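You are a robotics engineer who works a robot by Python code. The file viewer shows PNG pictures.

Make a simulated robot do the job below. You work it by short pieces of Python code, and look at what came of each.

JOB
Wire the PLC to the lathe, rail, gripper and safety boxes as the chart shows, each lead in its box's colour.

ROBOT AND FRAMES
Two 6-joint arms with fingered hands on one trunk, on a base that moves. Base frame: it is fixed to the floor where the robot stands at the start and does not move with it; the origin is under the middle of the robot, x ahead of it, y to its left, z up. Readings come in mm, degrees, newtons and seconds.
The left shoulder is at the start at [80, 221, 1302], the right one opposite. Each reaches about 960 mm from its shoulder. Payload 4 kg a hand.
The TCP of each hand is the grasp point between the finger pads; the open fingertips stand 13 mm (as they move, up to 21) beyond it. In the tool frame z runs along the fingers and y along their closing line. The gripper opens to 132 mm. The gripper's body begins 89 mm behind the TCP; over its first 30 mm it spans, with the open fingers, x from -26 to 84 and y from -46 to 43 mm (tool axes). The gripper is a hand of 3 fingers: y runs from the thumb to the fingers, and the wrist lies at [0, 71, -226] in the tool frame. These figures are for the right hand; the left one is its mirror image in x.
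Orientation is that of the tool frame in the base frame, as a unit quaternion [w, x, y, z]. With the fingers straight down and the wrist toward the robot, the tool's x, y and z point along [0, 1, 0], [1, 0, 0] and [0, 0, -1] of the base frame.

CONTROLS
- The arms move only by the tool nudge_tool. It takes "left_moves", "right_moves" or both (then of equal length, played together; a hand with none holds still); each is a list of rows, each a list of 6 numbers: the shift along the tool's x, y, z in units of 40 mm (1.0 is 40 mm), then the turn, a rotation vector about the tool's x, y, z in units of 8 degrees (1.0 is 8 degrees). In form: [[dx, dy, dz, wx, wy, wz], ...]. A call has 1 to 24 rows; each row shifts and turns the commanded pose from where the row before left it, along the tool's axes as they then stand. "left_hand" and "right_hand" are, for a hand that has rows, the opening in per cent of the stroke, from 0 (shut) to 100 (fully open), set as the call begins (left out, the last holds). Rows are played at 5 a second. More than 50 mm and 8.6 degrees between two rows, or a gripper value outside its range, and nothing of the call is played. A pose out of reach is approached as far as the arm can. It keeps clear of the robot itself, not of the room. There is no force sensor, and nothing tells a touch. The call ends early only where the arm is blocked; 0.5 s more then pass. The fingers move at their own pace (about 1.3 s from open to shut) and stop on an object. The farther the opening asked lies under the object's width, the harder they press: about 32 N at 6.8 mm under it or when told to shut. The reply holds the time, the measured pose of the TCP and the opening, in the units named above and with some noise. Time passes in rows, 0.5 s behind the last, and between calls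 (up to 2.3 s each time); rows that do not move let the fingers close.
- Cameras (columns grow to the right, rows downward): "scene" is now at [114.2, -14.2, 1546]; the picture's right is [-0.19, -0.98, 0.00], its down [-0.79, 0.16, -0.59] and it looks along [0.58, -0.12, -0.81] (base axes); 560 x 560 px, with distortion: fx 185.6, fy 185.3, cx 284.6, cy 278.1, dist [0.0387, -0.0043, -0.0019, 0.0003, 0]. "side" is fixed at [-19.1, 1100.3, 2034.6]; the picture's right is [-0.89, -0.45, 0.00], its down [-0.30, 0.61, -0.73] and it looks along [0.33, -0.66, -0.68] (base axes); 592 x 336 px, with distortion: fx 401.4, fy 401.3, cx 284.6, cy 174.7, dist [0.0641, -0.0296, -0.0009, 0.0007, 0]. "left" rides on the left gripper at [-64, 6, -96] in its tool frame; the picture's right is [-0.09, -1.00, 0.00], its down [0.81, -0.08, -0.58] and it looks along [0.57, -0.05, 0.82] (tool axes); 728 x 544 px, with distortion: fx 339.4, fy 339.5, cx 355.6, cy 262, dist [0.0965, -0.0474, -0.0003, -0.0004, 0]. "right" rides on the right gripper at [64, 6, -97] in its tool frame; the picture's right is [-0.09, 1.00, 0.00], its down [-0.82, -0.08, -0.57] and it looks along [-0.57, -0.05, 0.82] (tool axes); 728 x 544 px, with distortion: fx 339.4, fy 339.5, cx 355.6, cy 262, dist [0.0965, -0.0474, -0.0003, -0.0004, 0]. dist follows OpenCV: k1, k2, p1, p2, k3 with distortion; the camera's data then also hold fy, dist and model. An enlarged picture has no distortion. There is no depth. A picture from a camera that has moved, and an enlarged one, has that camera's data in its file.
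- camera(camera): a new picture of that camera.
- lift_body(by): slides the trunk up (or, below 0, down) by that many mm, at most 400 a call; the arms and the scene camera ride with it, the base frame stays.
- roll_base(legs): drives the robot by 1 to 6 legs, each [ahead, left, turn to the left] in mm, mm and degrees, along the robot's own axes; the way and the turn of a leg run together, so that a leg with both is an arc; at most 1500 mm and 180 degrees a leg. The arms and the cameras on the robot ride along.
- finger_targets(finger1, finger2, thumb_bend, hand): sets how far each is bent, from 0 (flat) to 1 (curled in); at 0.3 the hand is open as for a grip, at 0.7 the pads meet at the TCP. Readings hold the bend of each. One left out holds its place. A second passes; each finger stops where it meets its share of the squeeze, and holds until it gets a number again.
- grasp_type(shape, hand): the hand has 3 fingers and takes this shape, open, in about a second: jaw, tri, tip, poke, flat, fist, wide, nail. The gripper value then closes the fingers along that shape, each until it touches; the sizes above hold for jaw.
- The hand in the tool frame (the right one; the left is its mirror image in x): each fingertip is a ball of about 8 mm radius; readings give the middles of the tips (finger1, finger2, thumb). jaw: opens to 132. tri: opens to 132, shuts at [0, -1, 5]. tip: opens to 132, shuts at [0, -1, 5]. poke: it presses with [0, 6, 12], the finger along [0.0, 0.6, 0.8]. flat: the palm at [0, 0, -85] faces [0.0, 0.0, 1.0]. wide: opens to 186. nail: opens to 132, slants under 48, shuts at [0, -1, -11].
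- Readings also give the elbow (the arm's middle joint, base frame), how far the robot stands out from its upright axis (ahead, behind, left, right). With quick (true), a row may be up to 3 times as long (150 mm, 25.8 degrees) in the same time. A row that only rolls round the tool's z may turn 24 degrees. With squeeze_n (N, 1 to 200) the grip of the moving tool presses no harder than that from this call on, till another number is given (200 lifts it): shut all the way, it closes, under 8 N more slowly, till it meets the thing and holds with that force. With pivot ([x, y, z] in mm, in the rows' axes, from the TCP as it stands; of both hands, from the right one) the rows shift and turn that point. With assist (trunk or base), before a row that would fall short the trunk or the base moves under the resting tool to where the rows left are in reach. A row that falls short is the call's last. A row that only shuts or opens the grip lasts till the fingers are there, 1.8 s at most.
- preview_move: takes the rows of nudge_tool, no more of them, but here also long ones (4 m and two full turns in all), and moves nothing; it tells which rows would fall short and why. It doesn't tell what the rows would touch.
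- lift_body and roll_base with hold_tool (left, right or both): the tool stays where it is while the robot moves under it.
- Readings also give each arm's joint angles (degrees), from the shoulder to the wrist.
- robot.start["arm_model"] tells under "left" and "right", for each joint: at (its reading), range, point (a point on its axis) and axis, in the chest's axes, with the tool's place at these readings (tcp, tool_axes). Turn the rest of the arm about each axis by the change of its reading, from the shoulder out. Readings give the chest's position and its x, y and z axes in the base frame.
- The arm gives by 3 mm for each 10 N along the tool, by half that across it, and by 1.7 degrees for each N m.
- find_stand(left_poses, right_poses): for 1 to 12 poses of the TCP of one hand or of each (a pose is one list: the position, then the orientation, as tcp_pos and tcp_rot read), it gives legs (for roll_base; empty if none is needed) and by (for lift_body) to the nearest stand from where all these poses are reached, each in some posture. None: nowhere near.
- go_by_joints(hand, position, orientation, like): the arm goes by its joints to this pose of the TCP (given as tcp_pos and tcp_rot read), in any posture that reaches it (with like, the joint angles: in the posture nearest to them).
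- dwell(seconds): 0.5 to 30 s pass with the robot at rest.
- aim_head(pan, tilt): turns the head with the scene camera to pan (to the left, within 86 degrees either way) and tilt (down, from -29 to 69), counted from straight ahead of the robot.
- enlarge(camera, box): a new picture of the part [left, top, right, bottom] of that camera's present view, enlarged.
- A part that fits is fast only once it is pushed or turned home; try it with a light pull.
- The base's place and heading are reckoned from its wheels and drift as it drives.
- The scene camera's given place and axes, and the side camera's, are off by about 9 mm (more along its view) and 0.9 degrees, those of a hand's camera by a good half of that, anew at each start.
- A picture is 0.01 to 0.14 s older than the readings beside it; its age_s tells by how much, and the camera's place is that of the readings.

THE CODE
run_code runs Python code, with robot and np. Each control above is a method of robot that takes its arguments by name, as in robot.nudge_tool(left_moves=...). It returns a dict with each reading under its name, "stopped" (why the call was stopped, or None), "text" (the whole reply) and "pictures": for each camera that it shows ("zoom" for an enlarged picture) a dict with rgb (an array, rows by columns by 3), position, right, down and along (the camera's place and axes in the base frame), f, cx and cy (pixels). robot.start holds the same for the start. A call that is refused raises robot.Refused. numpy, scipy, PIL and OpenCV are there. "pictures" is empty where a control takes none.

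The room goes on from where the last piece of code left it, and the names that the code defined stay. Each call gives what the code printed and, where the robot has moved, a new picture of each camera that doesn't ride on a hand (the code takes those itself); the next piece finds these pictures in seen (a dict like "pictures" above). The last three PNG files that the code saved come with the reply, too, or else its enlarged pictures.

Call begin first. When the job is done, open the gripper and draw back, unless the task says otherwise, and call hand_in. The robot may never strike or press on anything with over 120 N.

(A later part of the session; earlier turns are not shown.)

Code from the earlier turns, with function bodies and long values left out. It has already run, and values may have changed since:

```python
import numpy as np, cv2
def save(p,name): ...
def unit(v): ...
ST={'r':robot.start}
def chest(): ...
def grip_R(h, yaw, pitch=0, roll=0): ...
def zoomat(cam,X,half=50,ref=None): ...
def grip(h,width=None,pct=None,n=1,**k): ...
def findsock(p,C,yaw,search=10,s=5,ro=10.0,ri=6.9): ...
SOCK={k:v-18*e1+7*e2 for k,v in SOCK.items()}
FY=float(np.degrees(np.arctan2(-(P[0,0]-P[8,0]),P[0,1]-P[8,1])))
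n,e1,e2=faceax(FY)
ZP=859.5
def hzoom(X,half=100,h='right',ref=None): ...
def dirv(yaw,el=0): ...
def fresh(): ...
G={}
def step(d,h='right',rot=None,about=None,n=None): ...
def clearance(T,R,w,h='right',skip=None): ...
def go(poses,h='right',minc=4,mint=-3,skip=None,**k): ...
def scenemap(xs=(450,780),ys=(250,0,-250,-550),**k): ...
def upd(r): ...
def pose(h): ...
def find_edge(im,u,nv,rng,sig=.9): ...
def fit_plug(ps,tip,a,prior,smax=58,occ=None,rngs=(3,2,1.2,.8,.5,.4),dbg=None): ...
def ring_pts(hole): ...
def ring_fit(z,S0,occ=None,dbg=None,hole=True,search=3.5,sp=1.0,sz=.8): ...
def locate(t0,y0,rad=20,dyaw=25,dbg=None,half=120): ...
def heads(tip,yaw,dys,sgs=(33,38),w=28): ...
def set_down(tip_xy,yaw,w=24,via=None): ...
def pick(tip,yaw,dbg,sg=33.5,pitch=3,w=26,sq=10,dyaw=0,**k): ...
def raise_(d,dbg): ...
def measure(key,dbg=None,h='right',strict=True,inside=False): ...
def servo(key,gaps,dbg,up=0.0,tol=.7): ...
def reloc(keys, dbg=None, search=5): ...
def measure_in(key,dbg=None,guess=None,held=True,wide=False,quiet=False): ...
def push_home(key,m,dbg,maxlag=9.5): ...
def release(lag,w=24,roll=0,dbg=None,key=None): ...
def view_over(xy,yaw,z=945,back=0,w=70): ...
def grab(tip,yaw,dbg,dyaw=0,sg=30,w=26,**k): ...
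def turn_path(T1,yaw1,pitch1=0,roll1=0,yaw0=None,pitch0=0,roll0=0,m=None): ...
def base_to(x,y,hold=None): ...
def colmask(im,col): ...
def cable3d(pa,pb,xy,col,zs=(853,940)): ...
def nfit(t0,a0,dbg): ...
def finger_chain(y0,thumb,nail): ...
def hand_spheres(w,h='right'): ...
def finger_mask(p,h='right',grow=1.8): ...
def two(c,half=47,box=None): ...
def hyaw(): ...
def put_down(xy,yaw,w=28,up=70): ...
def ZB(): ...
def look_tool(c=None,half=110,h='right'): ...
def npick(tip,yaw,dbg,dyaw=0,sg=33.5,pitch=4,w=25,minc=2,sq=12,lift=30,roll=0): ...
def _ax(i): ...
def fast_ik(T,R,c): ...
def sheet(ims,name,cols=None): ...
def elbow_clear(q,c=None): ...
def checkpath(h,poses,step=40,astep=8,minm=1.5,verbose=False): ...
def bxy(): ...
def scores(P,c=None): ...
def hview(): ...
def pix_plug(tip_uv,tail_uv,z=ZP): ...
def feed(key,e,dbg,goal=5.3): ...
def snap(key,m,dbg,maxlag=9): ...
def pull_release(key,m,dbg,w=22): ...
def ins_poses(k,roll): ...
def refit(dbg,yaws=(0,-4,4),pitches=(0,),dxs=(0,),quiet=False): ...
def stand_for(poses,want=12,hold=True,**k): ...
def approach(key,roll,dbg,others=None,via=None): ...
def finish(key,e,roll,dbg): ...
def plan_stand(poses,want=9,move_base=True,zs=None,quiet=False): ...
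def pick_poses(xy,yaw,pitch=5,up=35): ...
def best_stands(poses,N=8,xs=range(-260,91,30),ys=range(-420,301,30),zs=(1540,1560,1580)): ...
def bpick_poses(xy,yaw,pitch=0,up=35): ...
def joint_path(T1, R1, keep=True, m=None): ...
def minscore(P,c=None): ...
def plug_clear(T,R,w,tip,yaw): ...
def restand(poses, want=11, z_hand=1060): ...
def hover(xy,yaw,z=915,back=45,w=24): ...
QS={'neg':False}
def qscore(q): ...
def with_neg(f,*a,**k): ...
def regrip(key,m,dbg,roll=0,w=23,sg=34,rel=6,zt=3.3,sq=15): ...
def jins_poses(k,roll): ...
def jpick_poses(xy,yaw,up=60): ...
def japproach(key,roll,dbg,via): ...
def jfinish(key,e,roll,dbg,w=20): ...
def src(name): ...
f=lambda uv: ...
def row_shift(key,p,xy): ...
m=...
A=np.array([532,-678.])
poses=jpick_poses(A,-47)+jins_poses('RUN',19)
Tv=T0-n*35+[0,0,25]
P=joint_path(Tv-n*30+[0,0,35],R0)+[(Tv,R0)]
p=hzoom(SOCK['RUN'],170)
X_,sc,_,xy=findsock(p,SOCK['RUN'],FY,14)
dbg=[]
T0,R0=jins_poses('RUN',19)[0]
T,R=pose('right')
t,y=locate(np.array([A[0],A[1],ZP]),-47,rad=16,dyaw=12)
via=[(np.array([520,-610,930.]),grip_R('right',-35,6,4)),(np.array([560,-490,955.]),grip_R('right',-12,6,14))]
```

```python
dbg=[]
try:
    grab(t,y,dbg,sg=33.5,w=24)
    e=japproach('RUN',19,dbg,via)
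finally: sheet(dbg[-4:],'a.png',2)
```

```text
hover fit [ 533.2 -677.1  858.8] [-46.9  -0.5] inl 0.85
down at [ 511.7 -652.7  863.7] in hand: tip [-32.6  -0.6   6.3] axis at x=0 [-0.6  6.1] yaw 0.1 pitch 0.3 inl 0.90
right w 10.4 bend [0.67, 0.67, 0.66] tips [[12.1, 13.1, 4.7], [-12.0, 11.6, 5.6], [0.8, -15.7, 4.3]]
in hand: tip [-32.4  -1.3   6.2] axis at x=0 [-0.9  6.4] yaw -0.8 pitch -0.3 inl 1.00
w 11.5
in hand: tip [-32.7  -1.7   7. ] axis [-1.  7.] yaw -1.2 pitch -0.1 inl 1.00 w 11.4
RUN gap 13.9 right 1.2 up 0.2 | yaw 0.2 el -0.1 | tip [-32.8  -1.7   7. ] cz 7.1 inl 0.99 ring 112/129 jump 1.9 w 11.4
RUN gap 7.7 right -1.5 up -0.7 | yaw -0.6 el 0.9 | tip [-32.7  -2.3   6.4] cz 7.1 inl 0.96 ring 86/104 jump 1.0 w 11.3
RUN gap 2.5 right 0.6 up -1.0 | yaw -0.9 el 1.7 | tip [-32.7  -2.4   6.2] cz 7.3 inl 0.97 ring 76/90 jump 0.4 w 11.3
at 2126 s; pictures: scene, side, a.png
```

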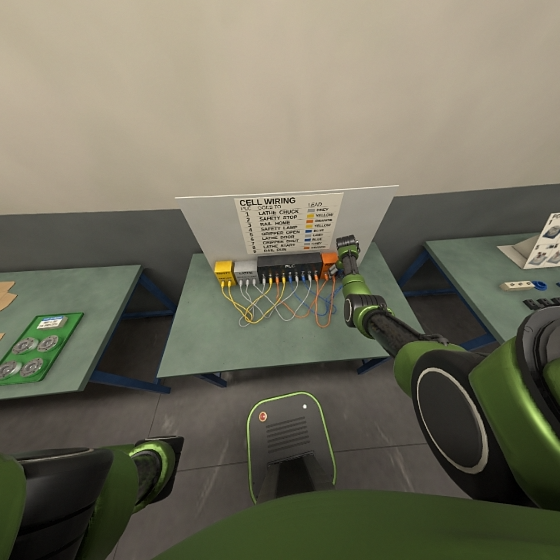

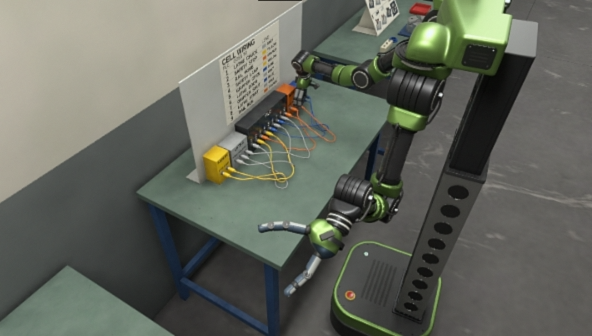

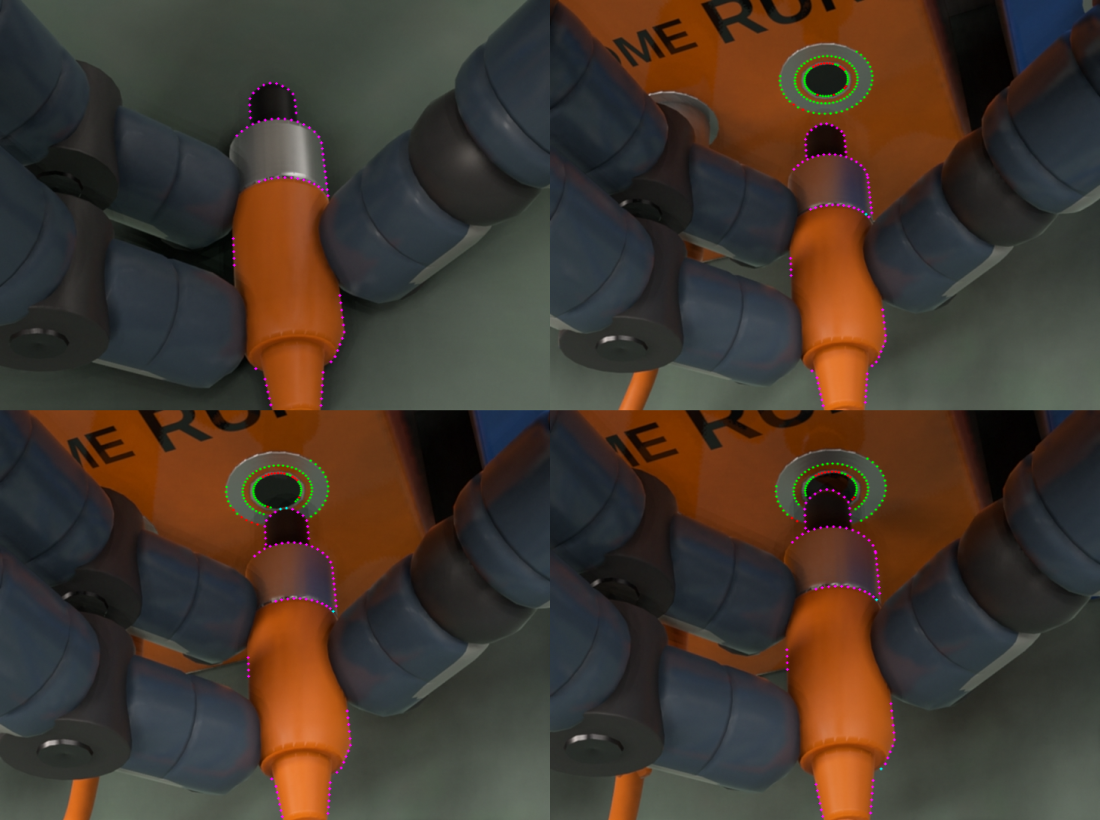

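```python
dbg=[]
try:
    m=feed('RUN',e,dbg)
    m=regrip('RUN',m,dbg,roll=19,w=20.5,sg=34.8,rel=7,zt=3.3,sq=18)
    m=snap('RUN',m,dbg,maxlag=8.5); print(m)
finally:
    sheet(dbg[-4:],'a.png',2)
```

```text
RUN depth 1.9 yaw -0.5 el -0.7 | tip [-33.   -2.7   7.3] cy -1.5 cz 7.1 inl 0.76 ring 44 | tcp-face 31.1 w 11.3 roll 18.8 pitch -0.1 yaw 1.4
   cmd 5.0 lag 1.4 slip -0.2 rot 2.3
RUN depth 3.2 yaw -0.8 el -0.1 | tip [-32.4  -2.7   6.2] cy -1.5 cz 6.4 inl 0.80 ring 38 | tcp-face 29.2 w 11.8 roll 18.8 pitch -0.2 yaw 1.4
   cmd 8.0 lag 1.9 slip 0.3 rot 1.7
RUN depth 5.1 yaw -1.4 el 1.5 | tip [-32.4  -2.5   5.2] cy -1.3 cz 6.4 inl 0.85 ring 29 | tcp-face 27.3 w 11.9 roll 18.8 pitch -0.3 yaw 1.2
   cmd 10.0 lag 3.0 slip 0.4 rot 0.5
RUN depth 5.8 yaw -1.1 el 1.3 | tip [-32.1  -2.3   5.5] cy -1.3 cz 6.5 inl 0.91 ring 22 | tcp-face 26.2 w 11.9 roll 18.9 pitch -0.3 yaw 1.3
   cmd 12.0 lag 2.7 slip 0.7 rot 0.3
right w 21.0 bend [0.64, 0.64, 0.64] tips [[12.5, 18.5, 5.1], [-12.4, 18.4, 5.3], [-0.6, -19.5, 4.0]]
RUN depth 6.4 yaw -0.1 el 1.2 | tip [-29.4  -2.    6. ] cy -1.5 cz 6.7 inl 0.86 ring 28 | tcp-face 23.1 w 21.3 roll 18.8 pitch -0.1 yaw 1.3
RUN depth 6.2 yaw -0.3 el 1.7 | tip [-34.9  -0.4   7.5] cy -0.5 cz 3.9 inl 0.95 ring 22 | tcp-face 29.4 w 21.4 roll 18.8 pitch 7.6 yaw 0.1
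right w 12.9 bend [0.67, 0.67, 0.66] tips [[11.8, 12.7, 5.1], [-12.4, 13.0, 4.4], [0.2, -12.7, 3.4]]
RUN depth 7.2 yaw -2.3 el 2.2 | tip [-36.4  -0.7   6.8] cy 0.3 cz 3.8 inl 1.00 ring 25 | tcp-face 29.7 w 12.8 roll 18.9 pitch 7.6 yaw 0.1
RUN depth 7.7 yaw -1.0 el 0.9 | tip [-36.8  -1.    7.6] cy 0.3 cz 4.6 inl 0.96 ring 15 | tcp-face 29.6 w 12.8 roll 19.0 pitch 5.7 yaw 1.4
RUN depth 7.5 yaw -1.1 el 0.9 | tip [-36.3  -1.1   6.9] cy 0.3 cz 4.1 inl 1.00 ring 20 | tcp-face 29.2 w 12.4 roll 19.2 pitch 5.4 yaw 1.5
   cmd 2.5 lag 1.9 slip 0.5
RUN depth 7.8 yaw -1.2 el 2.3 | tip [-36.7  -1.    6.8] cy 0.2 cz 5.0 inl 0.90 ring 19 | tcp-face 29.4 w 12.4 roll 19.1 pitch 5.3 yaw 1.6
   cmd 5.0 lag 4.8 slip 0.1
RUN depth 10.9 yaw -0.8 el 1.4 | tip [-35.8  -0.9   6.4] cy 0.3 cz 4.0 inl 1.00 ring -5 | tcp-face 25.4 w 12.4 roll 19.2 pitch 5.4 yaw 1.5
   cmd 7.5 lag 3.3 slip 1.0
RUN depth 11.1 yaw 0.3 el 0.3 | tip [-36.8   1.7   6.1] cy 2.5 cz 2.8 inl 0.51 ring 10 | tcp-face 26.0 w 12.0 roll 19.2 pitch 5.4 yaw 1.5
   cmd 9.0 lag 4.6 slip 1.0
{'dep': np.float64(11.134200414899063), 'tip': array([ 715.1, -462.2,  903. ]), 'a': array([ 1. , -0.1,  0. ]), 'S': array([ 704. , -461.3,  902.9]), 'inl': 0.5111111111111111, 'c': array([0. , 2.5, 2.8]), 'tf': np.float64(26.043181436061115), 'g': 10, 'lag': np.float64(4.571231090010916), 'home': True}
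at 2139 s; pictures: scene, side, a.png
```

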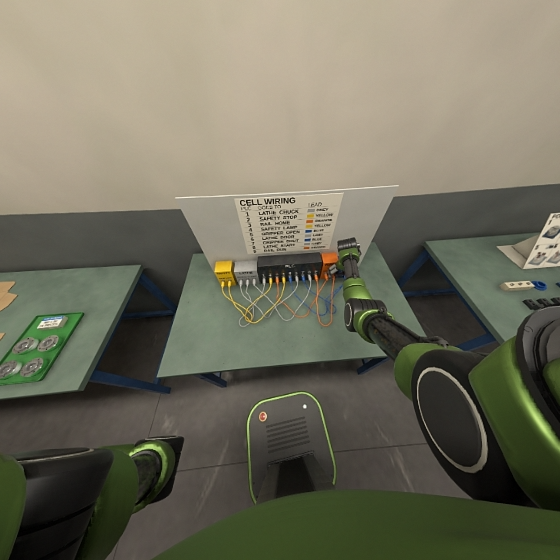

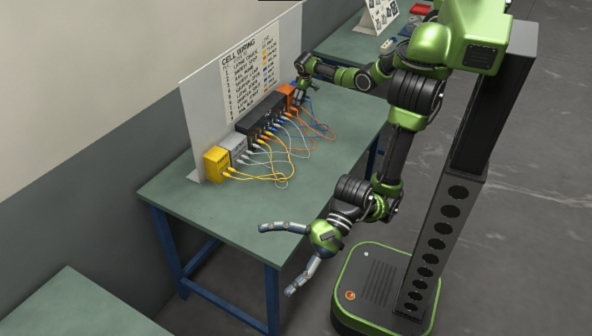

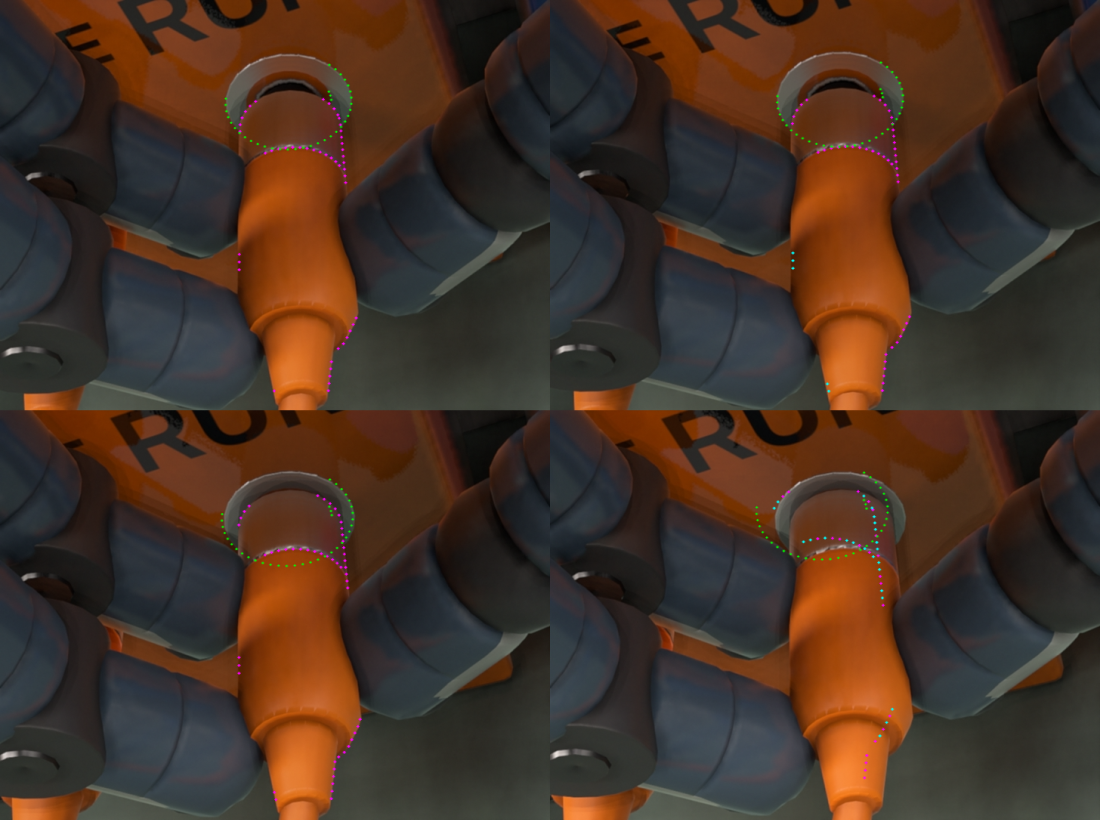

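```python
dbg=[]; print(SOCK['RUN'])
G['tt']=np.array([-35.5,-.9,6.4]); G['aa']=unit([-35.5,-1.2,2.4])
m1=measure_in('RUN',dbg,wide=True)
T0=pose('right')[0]; step(n*1.8,n=2); m2=measure_in('RUN',dbg,wide=True); lag=m['lag']+1.8-(pose('right')[0]-T0)@n; print('lag',lag)
sheet(dbg,'a.png',2)
```

```text
[ 702.9 -463.1  901.7]
RUN depth 10.9 yaw -0.5 el 1.0 | tip [-35.6  -0.8   6.4] cy 0.2 cz 3.7 inl 1.00 ring -9 | tcp-face 25.1 w 12.0 roll 19.2 pitch 5.4 yaw 1.5
RUN depth 11.5 yaw 1.1 el -0.6 | tip [-34.7   0.    7. ] cy 0.5 cz 3.2 inl 0.65 ring -6 | tcp-face 23.7 w 12.0 roll 19.1 pitch 5.3 yaw 1.6
lag 4.908618282901787
at 2139 s; pictures: scene, side, a.png
```

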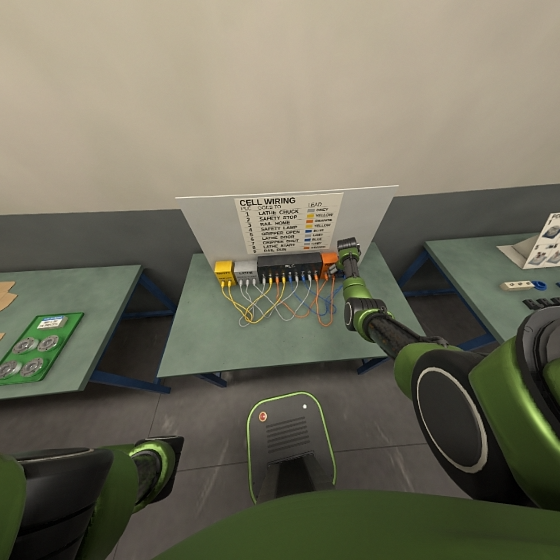

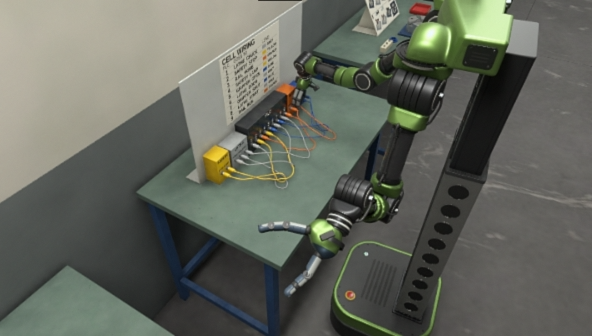

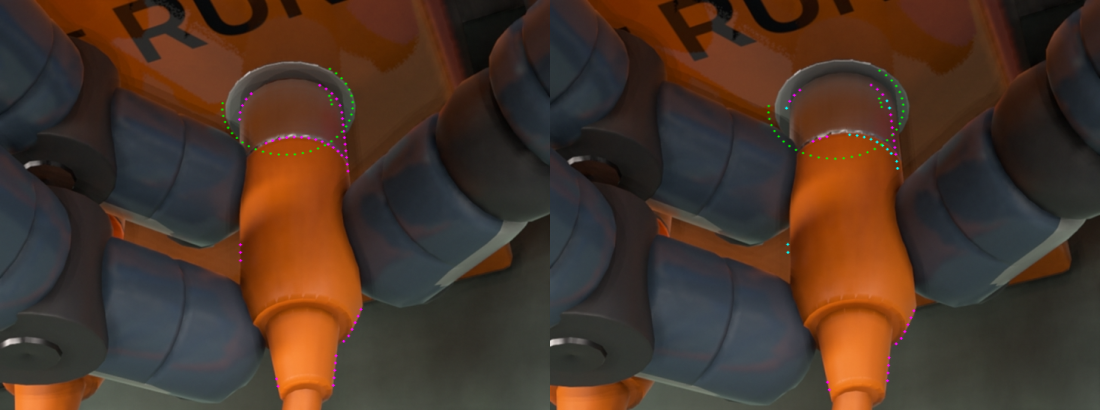

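```python
dbg=[]; m['lag']=5; pull_release('RUN',m,dbg,w=20.5)
ims=[hzoom(SOCK['RUN']-n*15,150)['rgb'][::-1,::-1]]
T,R=pose('right'); go((T-n*50+[0,-3,40],R),step=14,quiet=True)
ims.append(hzoom(SOCK['RUN']-n*15+[0,15,0],170)['rgb'][::-1,::-1])
sheet(dbg[:1]+ims,'a.png',2)
```

```text
RUN depth 12.7 yaw -1.6 el 1.0 | tip [-36.4  -1.8   6.9] cy -0.0 cz 4.2 inl 0.95 ring 11 | tcp-face 24.3 w 11.9 roll 19.1 pitch 5.8 yaw 1.6
   pull: hand back 0.6 of 7.0
RUN depth 12.1 yaw -1.5 el 0.8 | tip [-35.9  -1.7   6.5] cy 0.0 cz 3.8 inl 0.98 ring -6 | tcp-face 24.3 w 12.1 roll 19.1 pitch 5.4 yaw 1.5
right w 20.6 bend [0.64, 0.64, 0.64] tips [[11.9, 18.2, 5.2], [-11.8, 18.0, 5.2], [-0.9, -18.8, 3.9]]
at 2147 s; pictures: scene, side, a.png
```

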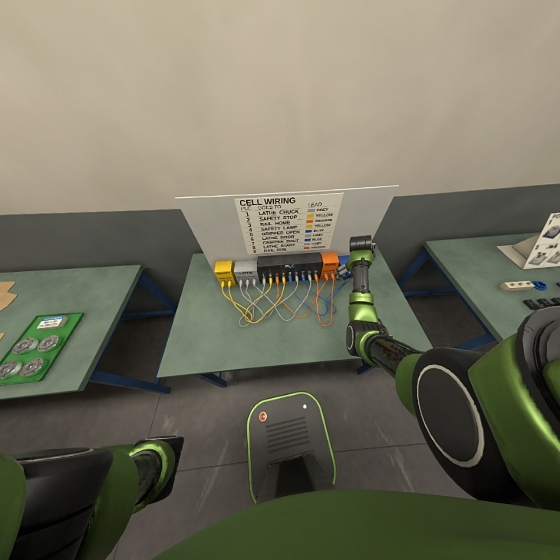

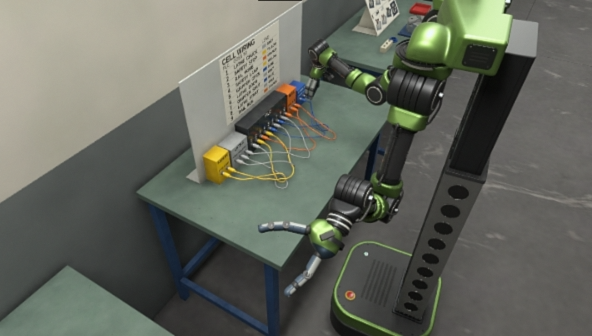

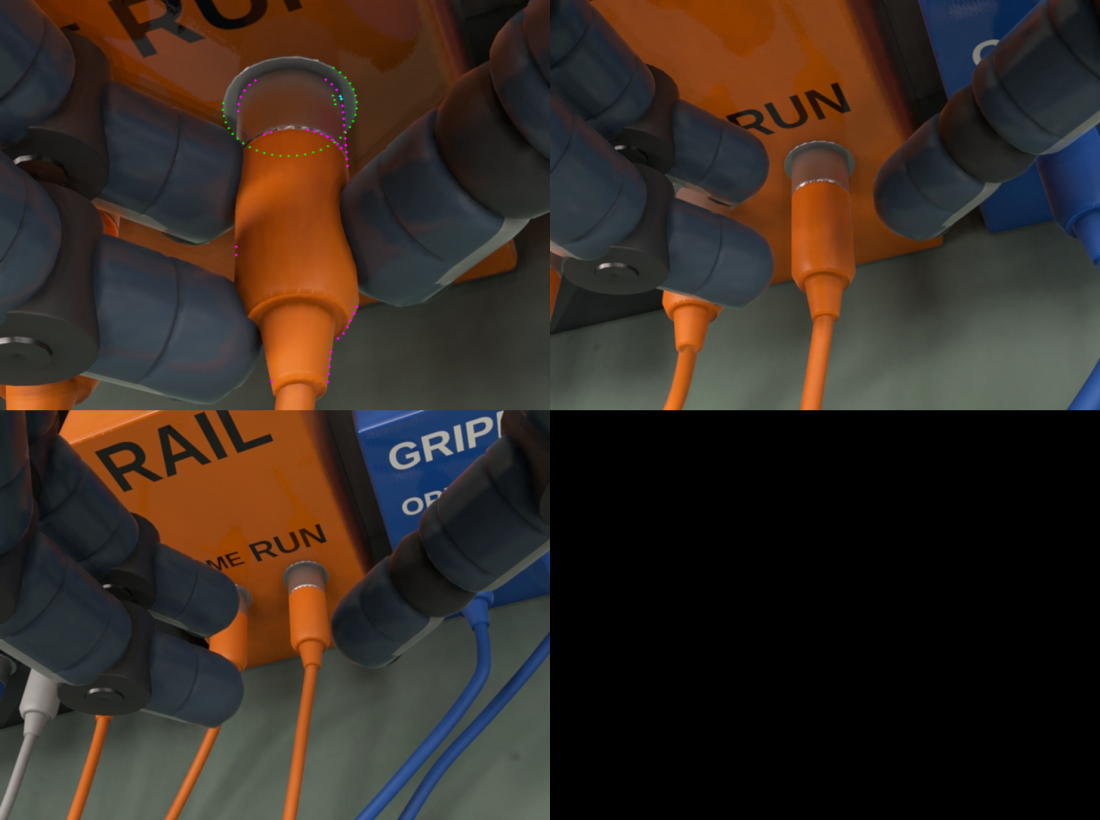

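```python
P=joint_path(np.array([560,-660,1010.]),grip_R('right',-10,18)); print(minscore(P)); go(P,step=30,astep=7,quiet=True)
grip('right',pct=100); fresh()
pics=scenemap(xr=(380,880),yr=(-640,200),s=1.5,grid=False)
z=zoomat('scene',[790,-230,1110],48); save(z['rgb'],'chart.png')
```

```text
23.7
right w 130.0 bend [0.3, 0.3, 0.31] tips [[12.5, 73.8, 4.9], [-12.3, 72.3, 4.8], [0.3, -74.9, 3.6]]
at 2151 s; pictures: scene, side, map.png, chart.png
```

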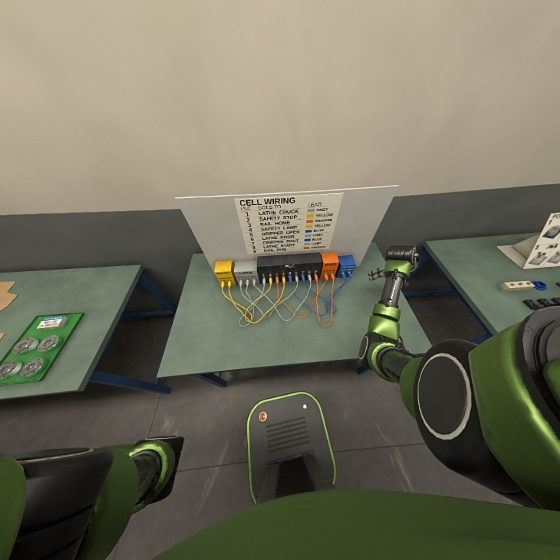

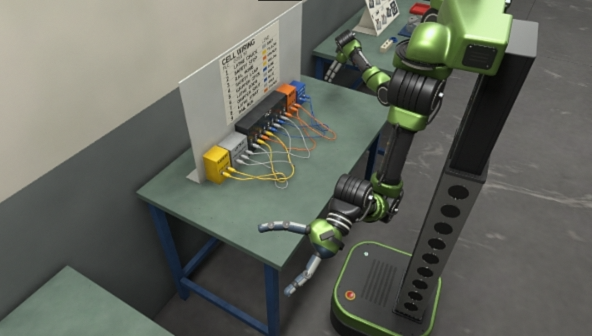

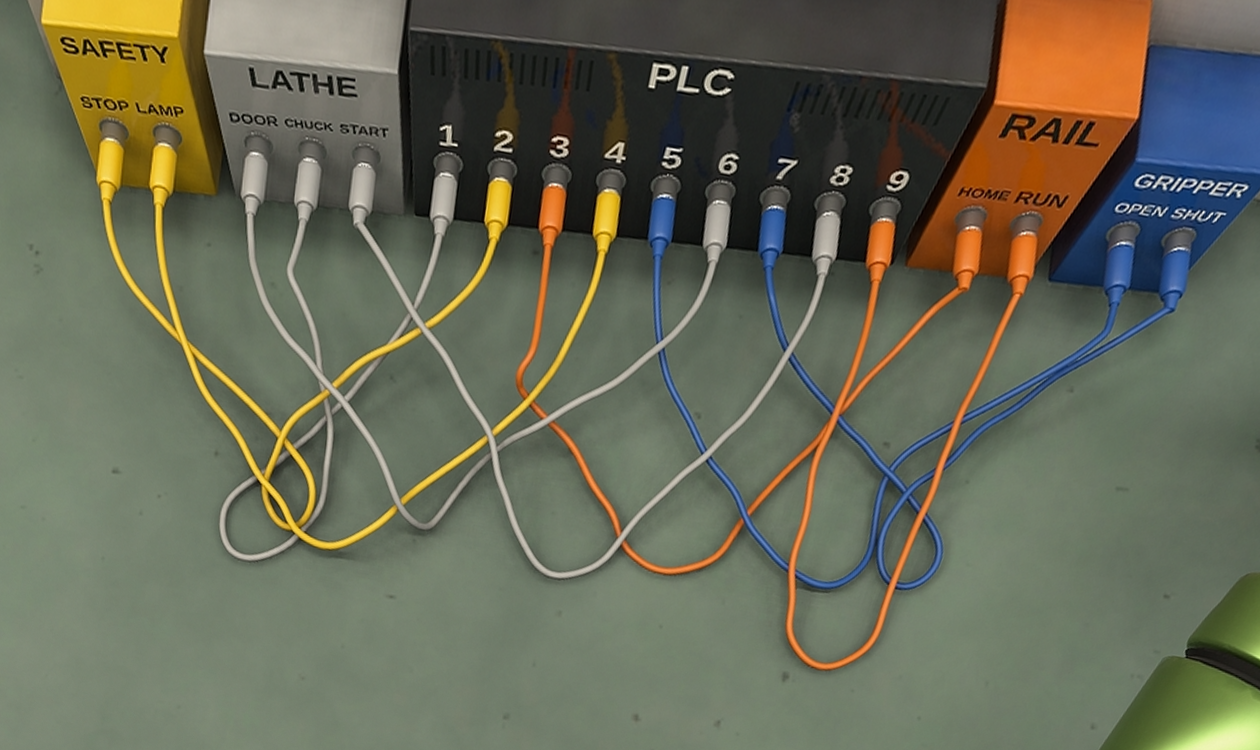

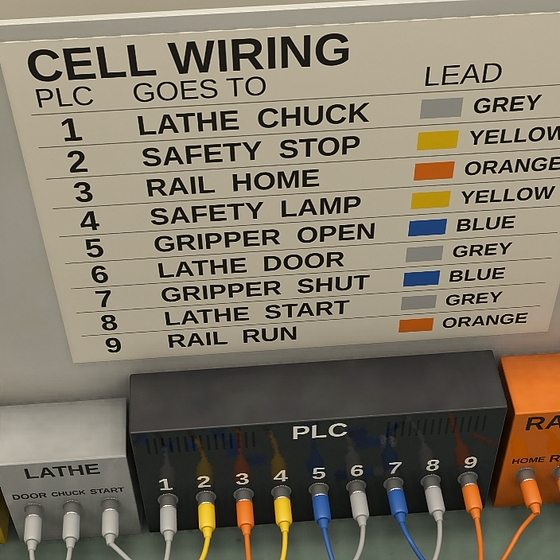

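```python
views=[('RUN','SHUT'),('7','9'),('4','6'),('1','3'),('DOOR','START'),('STOP','LAMP')]
ims=[]
for a,b in views:
    c=(SOCK[a]+SOCK[b])/2
    if a=='RUN': c=(SOCK['HOME']+SOCK['SHUT'])/2
    best=None
    for yw in (FY,FY+15,FY+30):
        for pit in (10,16,22):
            Tq=c-dirv(yw)*95; Tq[2]=965; Rq=grip_R('right',yw,pit); s=minscore([(Tq,Rq)]); cl=clearance(Tq,Rq,132)
            if min(cl['box'],cl['plug'],cl['board'])<15: continue
            v=min(s,8)-(yw-FY)/20-pit/20
            if best is None or v>best[0]: best=(v,Tq,Rq,s)
    if best is None or best[3]<4: print(a,'skip',best and best[3]); continue
    go(joint_path(best[1],best[2]),step=25,astep=7,minc=10,quiet=True); fresh()
    ims.append(hzoom(c-n*12,150 if a=='RUN' else 105)['rgb'][::-1,::-1])
print(len(ims)); sheet(ims[:4],'a.png',2); sheet(ims[4:],'b.png',2)
```

```text
6
at 2167 s; pictures: scene, side, a.png, b.png
```

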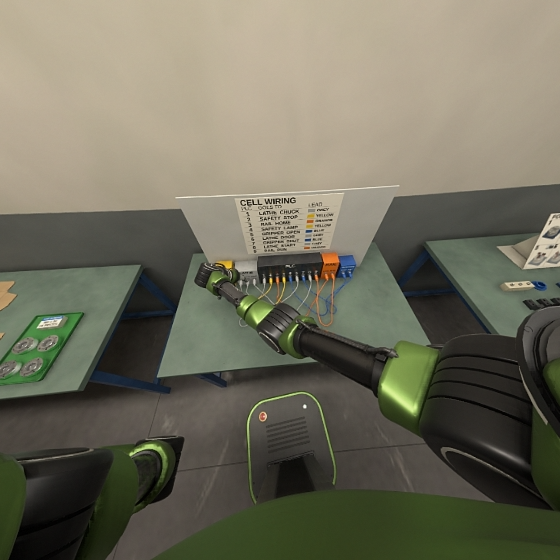

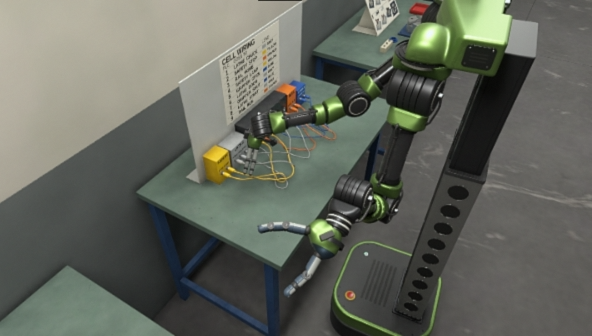

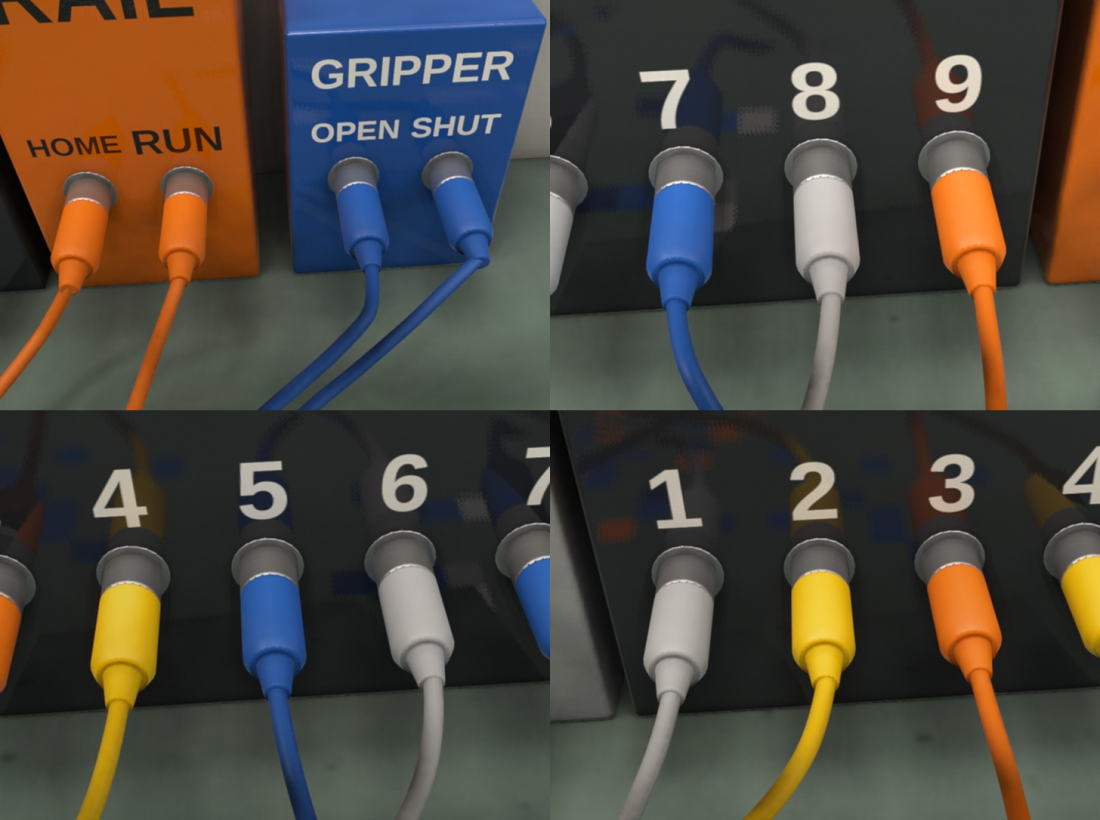

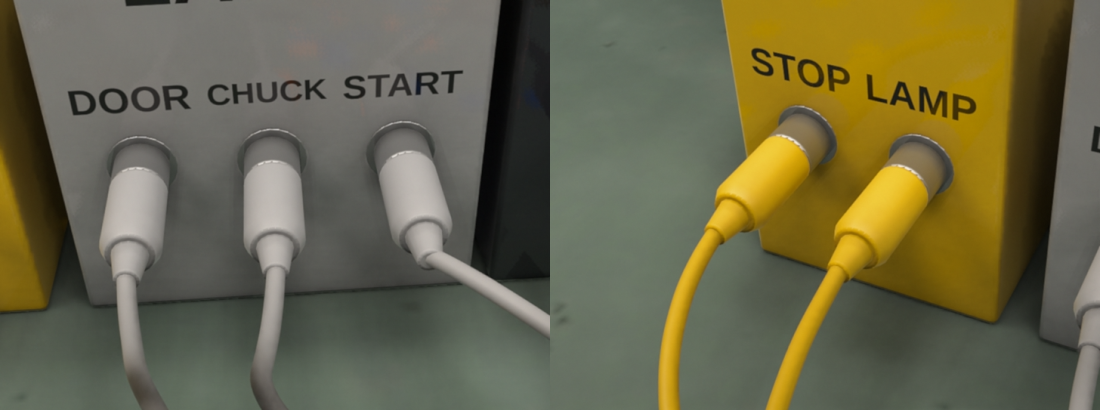

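```python
P=joint_path(np.array([560,-250,1090.]),grip_R('right',5,28)); print(minscore(P)); go(P,step=30,astep=7,quiet=True)
P=joint_path(np.array([440,-640,1110.]),grip_R('right',-30,30)); print(minscore(P)); go(P,step=30,astep=7,quiet=True)
base_to(-220,-94); upd(robot.dwell(seconds=5))
print(pose('right')[0],ST['r']['right_grip_width'],pose('left')[0],ST['r']['left_grip_width'])
z=zoomat('scene',[660,-210,890],75); save(z['rgb'],'a.png')
```

```text
10.0
9.8
base [-219.0, -87.9, 0.3] None
[ 215.7 -637.6 1111.5] 131.4 [  17.9  646.1 1289. ] 131.7
at 2182 s; pictures: scene, side, a.png
```

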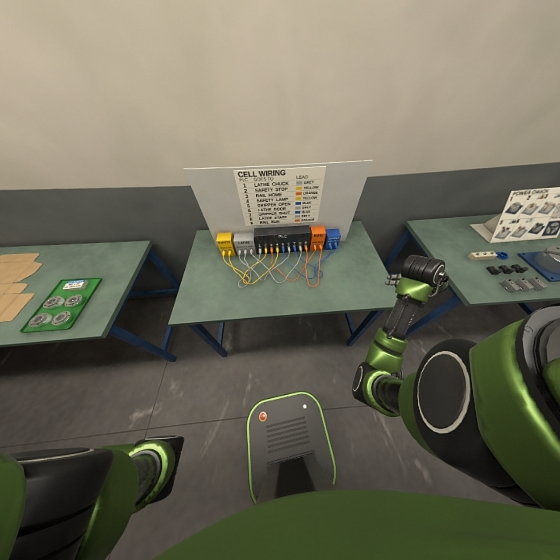

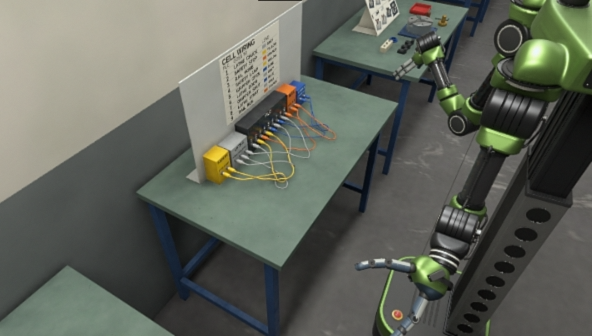

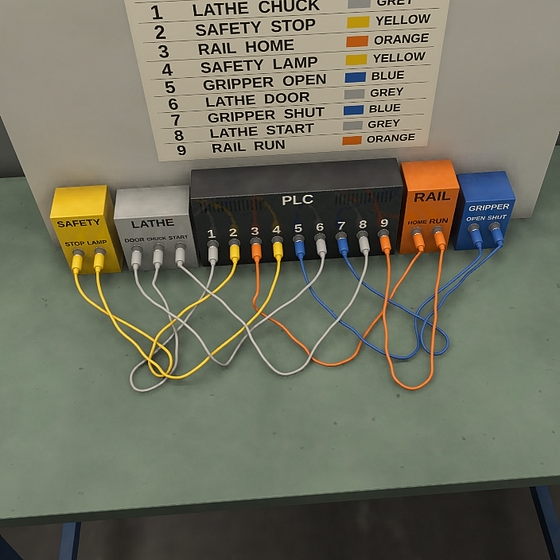

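Request:
hand_in()

```text
Handed in.
```

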